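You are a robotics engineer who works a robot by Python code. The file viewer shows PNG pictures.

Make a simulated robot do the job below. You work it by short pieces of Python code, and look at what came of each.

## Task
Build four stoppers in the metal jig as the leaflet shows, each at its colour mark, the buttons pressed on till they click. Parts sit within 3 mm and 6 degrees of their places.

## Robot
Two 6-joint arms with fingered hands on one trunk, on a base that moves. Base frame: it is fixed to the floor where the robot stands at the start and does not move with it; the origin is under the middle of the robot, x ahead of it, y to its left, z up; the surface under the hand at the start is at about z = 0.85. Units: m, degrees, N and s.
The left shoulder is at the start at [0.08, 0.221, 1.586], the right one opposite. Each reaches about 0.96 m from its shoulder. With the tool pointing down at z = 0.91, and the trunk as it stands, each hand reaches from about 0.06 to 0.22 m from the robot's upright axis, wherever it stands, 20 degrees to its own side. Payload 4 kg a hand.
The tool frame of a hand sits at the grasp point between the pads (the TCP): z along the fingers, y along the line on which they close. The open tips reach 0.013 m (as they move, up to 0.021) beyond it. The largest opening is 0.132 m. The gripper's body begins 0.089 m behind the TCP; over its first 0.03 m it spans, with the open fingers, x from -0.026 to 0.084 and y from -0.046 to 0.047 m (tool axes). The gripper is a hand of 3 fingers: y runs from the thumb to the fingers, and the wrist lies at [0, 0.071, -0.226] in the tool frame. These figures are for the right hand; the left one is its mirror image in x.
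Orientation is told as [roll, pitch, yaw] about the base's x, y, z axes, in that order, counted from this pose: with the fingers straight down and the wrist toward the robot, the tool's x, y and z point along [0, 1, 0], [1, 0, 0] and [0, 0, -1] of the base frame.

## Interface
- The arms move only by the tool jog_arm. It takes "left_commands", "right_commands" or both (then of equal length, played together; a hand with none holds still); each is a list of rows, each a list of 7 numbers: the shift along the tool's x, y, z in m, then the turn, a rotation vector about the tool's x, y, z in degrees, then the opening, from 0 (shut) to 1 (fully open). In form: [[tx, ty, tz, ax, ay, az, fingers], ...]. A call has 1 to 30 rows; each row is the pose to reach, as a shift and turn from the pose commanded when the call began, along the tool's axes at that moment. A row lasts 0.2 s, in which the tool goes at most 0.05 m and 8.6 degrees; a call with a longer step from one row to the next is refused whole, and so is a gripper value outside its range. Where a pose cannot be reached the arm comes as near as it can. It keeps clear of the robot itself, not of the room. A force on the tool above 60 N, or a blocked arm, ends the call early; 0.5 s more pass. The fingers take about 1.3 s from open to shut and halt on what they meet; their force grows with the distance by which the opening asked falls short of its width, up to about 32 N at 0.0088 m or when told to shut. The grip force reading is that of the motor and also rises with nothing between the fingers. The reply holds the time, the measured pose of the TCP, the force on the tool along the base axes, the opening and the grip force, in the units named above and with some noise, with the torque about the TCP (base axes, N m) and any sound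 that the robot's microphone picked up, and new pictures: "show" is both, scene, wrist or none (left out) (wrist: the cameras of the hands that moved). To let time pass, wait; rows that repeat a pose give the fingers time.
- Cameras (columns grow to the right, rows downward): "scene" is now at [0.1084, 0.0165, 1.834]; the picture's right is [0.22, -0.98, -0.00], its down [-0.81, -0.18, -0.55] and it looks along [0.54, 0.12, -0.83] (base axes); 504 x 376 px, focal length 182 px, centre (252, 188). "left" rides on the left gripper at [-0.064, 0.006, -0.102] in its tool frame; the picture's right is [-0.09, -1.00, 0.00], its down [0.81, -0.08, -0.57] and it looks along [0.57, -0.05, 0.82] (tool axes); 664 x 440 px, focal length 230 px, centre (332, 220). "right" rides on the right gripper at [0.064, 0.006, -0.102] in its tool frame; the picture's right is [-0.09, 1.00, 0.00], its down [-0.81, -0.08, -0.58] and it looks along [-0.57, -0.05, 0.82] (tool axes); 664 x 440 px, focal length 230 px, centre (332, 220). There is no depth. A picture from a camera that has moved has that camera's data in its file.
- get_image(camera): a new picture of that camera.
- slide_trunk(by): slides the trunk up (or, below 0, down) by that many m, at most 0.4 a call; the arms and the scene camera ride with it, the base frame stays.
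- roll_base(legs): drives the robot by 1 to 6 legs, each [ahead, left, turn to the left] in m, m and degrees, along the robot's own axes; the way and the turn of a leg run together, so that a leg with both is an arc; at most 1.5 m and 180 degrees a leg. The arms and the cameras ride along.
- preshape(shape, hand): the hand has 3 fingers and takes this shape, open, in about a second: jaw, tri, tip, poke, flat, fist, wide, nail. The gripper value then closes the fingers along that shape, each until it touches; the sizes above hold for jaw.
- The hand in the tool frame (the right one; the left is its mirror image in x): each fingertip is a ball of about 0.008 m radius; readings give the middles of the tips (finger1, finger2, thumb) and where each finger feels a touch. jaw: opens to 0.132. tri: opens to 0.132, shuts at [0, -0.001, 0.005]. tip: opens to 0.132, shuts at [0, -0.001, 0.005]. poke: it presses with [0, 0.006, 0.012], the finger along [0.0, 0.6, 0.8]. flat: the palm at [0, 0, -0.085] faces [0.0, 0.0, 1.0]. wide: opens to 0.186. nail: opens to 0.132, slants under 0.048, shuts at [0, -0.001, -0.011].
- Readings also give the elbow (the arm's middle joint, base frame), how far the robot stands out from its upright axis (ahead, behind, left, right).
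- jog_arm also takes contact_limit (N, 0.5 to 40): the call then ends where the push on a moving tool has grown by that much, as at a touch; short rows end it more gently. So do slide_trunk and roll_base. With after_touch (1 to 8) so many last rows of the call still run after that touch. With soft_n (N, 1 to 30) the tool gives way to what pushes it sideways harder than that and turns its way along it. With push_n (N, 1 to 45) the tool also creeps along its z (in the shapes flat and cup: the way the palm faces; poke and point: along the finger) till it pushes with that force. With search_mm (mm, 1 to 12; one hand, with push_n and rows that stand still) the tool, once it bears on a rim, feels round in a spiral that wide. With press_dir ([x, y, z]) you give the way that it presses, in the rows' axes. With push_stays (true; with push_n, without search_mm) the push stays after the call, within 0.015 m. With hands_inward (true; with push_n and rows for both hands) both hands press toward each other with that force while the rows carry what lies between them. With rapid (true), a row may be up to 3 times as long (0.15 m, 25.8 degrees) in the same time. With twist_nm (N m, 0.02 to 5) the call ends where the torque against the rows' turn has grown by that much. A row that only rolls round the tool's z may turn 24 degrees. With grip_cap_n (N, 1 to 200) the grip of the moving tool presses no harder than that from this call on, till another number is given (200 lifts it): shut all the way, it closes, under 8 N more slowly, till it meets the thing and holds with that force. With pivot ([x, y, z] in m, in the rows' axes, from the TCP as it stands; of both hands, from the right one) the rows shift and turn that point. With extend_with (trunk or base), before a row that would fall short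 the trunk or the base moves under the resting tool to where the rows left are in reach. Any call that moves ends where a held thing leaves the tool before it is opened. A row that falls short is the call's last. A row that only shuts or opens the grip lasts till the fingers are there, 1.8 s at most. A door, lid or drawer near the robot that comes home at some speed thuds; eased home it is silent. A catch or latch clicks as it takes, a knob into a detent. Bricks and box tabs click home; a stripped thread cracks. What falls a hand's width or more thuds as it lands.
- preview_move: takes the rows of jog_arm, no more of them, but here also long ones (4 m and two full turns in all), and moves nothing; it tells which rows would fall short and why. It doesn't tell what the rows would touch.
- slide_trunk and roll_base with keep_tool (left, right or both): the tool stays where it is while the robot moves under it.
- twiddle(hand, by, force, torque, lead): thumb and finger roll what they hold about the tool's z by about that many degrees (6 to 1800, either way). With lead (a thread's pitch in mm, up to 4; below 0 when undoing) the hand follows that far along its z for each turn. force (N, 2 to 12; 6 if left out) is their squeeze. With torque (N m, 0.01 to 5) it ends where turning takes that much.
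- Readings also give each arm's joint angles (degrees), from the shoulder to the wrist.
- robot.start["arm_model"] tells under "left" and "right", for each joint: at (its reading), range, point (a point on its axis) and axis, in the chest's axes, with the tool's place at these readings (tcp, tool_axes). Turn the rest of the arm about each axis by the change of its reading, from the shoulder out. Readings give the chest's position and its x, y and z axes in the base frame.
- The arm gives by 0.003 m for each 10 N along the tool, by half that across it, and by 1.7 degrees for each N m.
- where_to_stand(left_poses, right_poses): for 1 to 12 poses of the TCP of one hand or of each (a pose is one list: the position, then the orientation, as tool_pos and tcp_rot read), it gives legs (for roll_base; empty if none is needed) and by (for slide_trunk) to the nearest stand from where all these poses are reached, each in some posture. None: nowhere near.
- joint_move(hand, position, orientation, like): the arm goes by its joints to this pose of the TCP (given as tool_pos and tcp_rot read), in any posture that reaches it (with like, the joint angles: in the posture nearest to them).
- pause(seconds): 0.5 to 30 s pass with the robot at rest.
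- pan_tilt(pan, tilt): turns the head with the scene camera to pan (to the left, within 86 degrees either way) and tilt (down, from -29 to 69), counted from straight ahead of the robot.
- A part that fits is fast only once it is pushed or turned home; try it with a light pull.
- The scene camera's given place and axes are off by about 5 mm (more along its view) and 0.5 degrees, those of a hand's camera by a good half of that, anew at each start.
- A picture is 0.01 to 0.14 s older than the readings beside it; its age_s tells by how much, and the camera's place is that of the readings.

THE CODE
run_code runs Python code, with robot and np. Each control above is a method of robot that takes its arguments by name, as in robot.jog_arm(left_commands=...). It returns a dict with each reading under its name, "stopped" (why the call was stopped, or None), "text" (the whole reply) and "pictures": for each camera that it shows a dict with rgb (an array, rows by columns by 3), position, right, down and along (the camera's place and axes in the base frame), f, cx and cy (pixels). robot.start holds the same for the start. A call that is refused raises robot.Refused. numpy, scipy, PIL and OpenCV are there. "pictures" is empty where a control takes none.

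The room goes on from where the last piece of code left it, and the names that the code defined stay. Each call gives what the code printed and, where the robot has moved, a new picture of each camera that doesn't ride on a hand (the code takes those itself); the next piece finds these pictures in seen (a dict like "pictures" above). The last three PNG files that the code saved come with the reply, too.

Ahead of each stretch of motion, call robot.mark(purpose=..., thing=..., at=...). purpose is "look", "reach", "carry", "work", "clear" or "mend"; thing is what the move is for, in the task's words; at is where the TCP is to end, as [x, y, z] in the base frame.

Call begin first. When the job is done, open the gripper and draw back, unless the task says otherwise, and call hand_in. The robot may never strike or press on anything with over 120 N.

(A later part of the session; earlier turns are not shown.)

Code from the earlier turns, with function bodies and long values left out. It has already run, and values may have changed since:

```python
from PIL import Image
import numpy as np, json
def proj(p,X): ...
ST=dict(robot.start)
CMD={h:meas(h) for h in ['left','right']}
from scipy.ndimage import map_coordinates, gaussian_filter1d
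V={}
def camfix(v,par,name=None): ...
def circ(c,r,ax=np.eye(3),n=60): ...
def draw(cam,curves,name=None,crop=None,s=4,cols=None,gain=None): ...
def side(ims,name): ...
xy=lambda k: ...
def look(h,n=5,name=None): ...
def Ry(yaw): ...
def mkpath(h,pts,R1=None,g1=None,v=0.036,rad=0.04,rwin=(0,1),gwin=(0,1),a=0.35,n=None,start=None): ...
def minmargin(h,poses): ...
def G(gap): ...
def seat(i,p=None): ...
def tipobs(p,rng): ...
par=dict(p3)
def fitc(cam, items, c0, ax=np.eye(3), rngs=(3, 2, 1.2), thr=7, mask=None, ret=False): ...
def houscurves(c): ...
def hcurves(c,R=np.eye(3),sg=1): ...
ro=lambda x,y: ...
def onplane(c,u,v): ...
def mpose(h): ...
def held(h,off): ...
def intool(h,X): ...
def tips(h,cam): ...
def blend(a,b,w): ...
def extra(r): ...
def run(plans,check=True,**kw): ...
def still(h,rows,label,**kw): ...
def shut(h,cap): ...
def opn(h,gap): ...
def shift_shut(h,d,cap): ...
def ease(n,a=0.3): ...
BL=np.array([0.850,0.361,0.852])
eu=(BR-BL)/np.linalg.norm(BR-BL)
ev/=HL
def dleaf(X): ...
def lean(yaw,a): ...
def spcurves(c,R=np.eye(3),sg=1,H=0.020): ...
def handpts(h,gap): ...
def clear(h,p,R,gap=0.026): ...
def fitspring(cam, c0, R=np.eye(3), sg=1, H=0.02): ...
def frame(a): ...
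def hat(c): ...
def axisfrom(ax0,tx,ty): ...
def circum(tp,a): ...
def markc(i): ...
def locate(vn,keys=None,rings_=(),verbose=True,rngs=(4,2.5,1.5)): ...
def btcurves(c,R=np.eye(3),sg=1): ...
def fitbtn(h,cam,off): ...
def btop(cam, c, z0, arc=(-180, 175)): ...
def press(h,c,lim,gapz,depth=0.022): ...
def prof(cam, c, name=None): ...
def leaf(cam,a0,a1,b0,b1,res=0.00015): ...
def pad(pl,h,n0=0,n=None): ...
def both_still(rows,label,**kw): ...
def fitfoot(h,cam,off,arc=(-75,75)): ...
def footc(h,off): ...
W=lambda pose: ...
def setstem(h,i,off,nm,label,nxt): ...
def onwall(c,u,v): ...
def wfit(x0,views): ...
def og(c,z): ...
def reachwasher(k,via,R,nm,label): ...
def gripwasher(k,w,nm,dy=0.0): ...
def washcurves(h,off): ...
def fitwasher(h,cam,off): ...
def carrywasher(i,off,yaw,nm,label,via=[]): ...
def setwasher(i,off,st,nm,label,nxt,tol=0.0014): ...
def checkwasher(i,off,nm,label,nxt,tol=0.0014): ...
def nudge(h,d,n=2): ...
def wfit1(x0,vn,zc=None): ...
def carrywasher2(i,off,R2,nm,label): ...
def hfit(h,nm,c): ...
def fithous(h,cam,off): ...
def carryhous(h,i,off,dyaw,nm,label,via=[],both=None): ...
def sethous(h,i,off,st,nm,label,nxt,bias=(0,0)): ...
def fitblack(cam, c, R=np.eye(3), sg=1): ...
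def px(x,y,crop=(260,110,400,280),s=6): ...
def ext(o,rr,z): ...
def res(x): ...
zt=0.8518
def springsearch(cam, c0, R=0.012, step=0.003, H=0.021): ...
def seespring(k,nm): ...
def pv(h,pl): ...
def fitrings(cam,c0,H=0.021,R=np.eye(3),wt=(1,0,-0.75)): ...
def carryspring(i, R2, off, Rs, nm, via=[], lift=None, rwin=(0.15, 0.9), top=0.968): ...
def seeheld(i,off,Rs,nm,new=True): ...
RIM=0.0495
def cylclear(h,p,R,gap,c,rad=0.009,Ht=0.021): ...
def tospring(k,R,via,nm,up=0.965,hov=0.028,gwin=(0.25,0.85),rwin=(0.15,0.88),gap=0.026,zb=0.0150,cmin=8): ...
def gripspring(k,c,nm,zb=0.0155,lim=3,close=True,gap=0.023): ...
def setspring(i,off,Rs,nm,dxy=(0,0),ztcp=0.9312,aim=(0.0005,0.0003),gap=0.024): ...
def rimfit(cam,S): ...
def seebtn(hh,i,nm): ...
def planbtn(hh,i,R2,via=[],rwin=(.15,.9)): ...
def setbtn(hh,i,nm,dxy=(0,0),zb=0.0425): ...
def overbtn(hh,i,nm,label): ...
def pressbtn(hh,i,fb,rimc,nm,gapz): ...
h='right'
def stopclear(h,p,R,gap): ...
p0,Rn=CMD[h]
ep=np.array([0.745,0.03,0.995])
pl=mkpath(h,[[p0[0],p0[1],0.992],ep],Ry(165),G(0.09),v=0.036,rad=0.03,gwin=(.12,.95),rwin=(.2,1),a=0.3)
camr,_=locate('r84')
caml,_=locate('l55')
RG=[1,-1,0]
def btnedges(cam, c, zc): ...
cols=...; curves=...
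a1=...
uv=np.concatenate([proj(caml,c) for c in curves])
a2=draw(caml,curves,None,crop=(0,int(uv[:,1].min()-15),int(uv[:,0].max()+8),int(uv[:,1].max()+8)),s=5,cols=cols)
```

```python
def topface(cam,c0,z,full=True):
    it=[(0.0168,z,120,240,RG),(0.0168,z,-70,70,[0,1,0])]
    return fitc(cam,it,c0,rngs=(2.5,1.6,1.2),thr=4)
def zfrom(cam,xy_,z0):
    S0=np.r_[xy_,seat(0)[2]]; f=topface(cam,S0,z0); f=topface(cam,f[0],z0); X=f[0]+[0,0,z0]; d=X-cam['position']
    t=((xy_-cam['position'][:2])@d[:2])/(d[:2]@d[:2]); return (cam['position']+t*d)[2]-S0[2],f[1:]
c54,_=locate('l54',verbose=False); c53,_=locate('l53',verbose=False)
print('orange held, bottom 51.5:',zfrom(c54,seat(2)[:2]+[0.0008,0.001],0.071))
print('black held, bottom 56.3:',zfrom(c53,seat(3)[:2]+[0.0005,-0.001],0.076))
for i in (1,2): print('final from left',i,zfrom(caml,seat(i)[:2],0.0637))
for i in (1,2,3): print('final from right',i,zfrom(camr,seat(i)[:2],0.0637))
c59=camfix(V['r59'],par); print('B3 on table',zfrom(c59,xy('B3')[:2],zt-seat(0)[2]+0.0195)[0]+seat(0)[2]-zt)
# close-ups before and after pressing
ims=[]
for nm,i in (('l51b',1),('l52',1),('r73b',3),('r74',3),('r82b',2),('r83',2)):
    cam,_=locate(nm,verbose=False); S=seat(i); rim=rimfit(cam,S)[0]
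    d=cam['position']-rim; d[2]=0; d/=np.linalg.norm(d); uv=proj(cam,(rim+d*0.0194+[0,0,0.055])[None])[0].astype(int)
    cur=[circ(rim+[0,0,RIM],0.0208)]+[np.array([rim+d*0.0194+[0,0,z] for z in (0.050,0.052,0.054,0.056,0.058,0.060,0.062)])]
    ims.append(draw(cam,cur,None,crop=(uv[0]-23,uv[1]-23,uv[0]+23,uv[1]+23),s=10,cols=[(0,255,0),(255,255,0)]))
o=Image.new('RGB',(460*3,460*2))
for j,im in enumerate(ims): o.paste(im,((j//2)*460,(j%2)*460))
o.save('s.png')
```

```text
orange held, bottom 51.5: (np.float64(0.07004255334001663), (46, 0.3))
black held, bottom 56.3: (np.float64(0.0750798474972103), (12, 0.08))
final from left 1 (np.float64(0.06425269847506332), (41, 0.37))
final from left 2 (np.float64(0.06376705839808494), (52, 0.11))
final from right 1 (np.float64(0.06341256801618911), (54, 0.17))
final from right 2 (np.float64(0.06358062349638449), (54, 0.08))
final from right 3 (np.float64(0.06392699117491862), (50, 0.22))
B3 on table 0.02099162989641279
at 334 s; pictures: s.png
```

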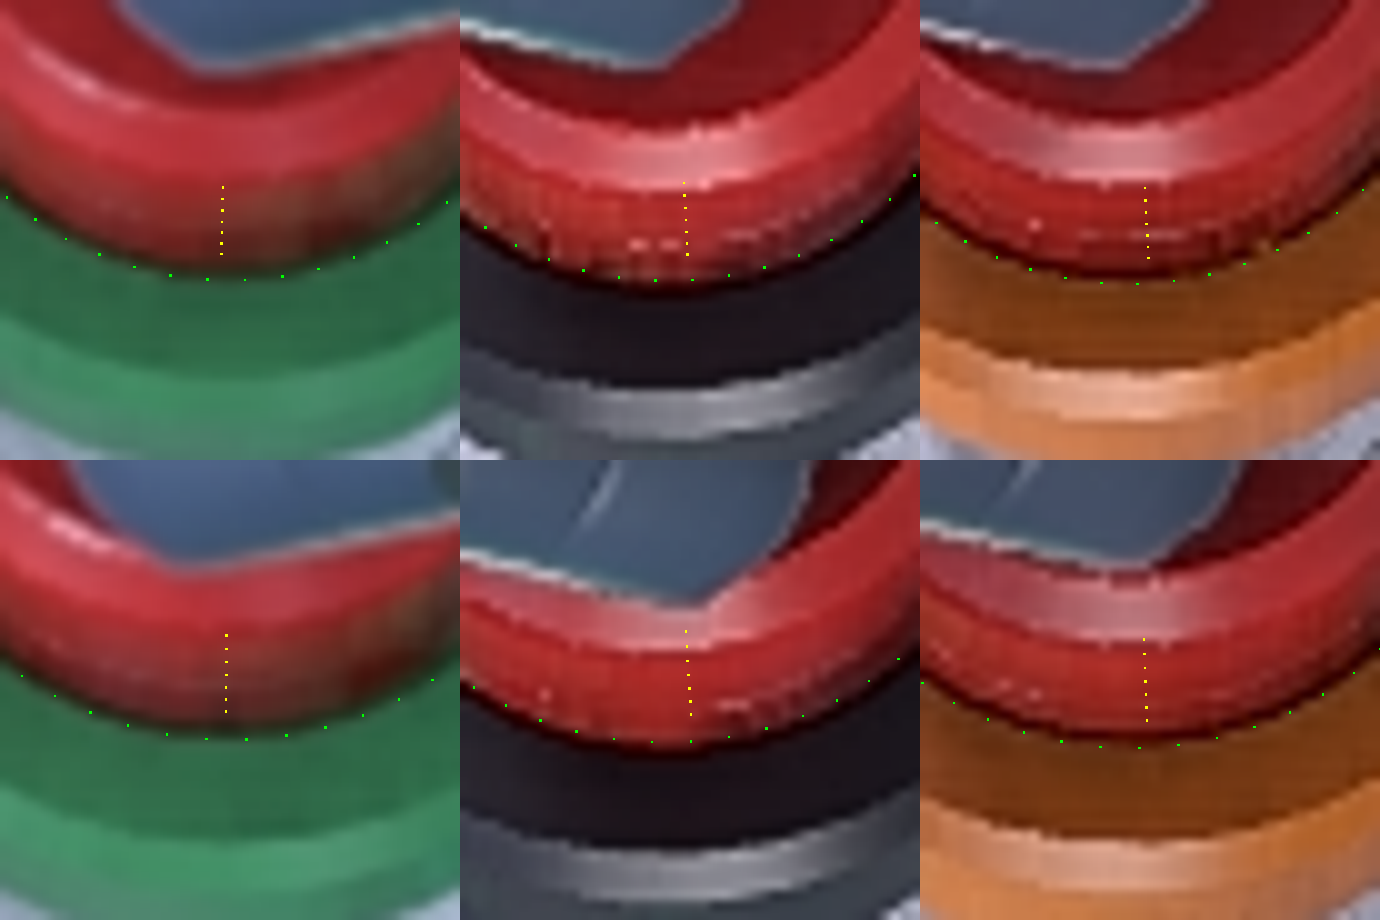

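```python
def rect(cam,u0,u1,v0,v1,res=0.00012):
    uu,vv=np.meshgrid(np.arange(u0,u1,res),np.arange(v1,v0,-res)); nrm=np.cross(eu,ev); nrm*=-np.sign(nrm[0])
    X=BL+uu.reshape(-1,1)*eu+vv.reshape(-1,1)*ev+nrm*0.004; q=proj(cam,X)
    return Image.fromarray(np.stack([map_coordinates(cam['rgb'][...,c].astype(float),[q[:,1]-.5,q[:,0]-.5],order=3,mode='nearest').reshape(uu.shape) for c in range(3)],-1).clip(0,255).astype(np.uint8))
a1=rect(camfix(V['r75'],par),0.09,0.26,0.005,0.085); a2=rect(camfix(V['r76b'],par),0.09,0.26,0.005,0.085)
o=Image.new('RGB',(a1.width,a1.height*2)); o.paste(a1,(0,0)); o.paste(a2,(0,a1.height)); o.save('s.png')
```

```text
at 334 s; pictures: s.png
```

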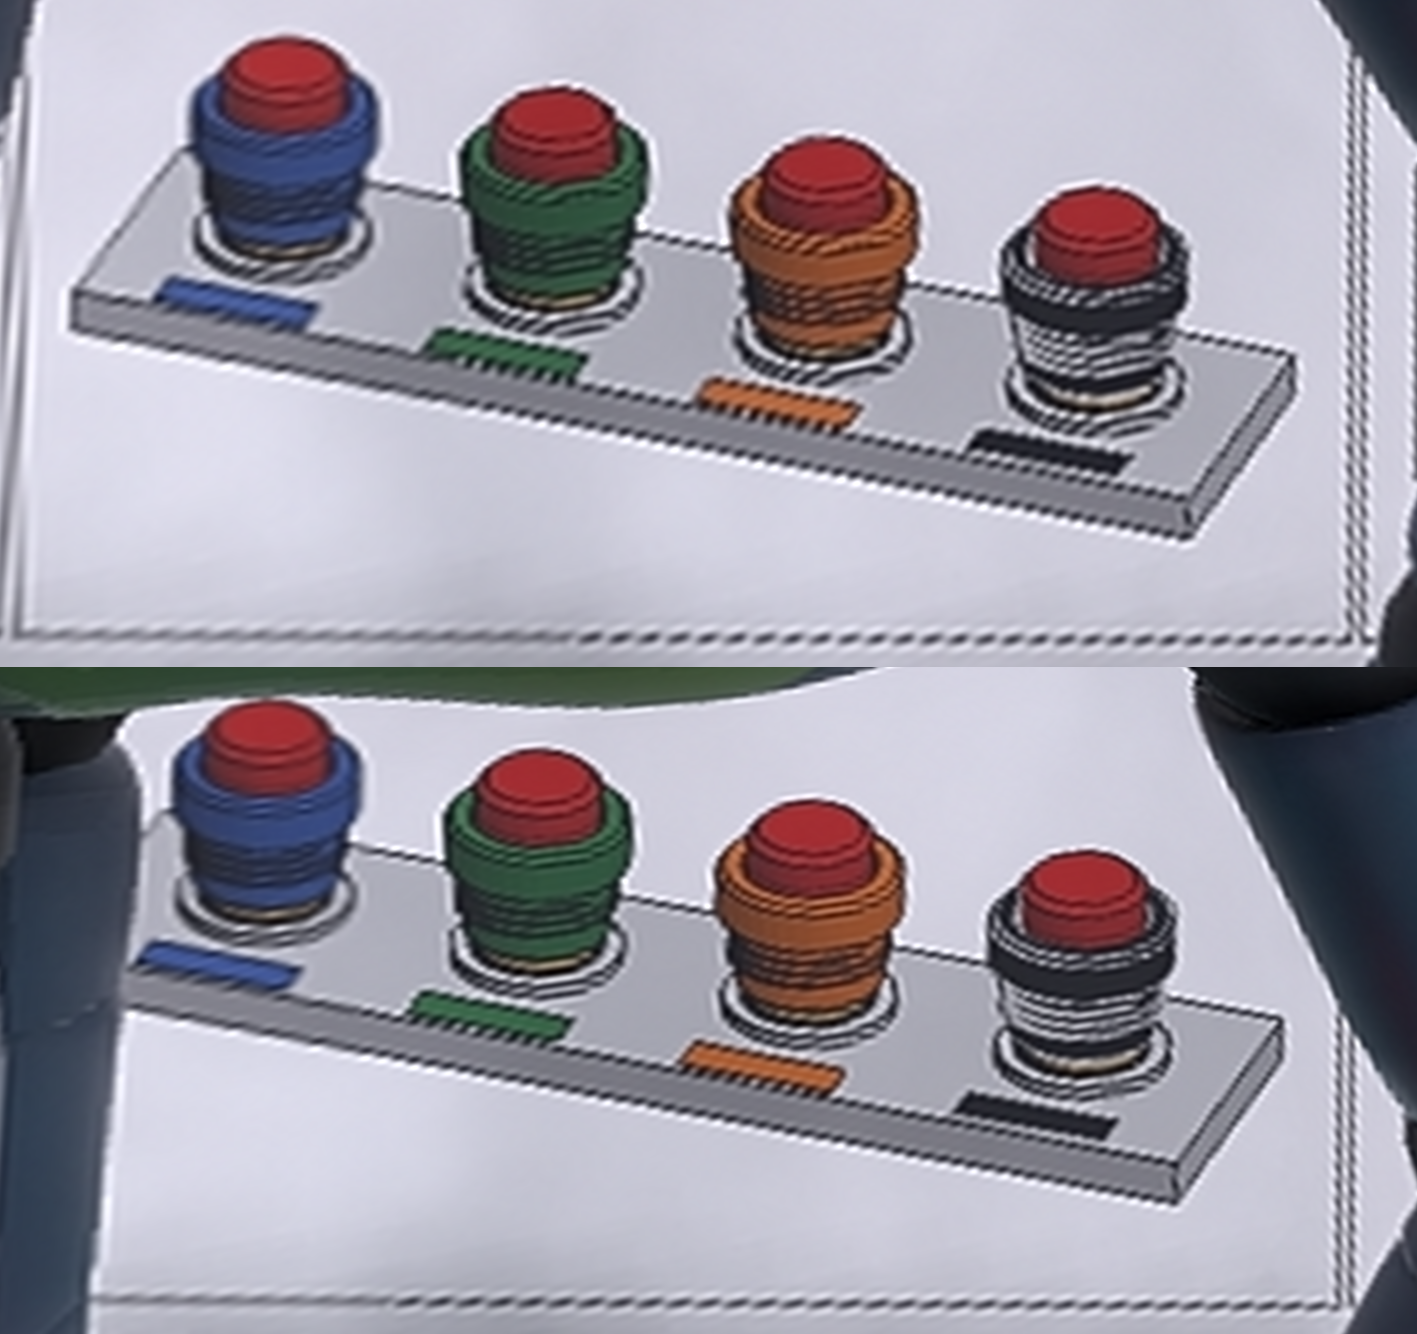

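Request:
hand_in()

```text
Handed in.
```

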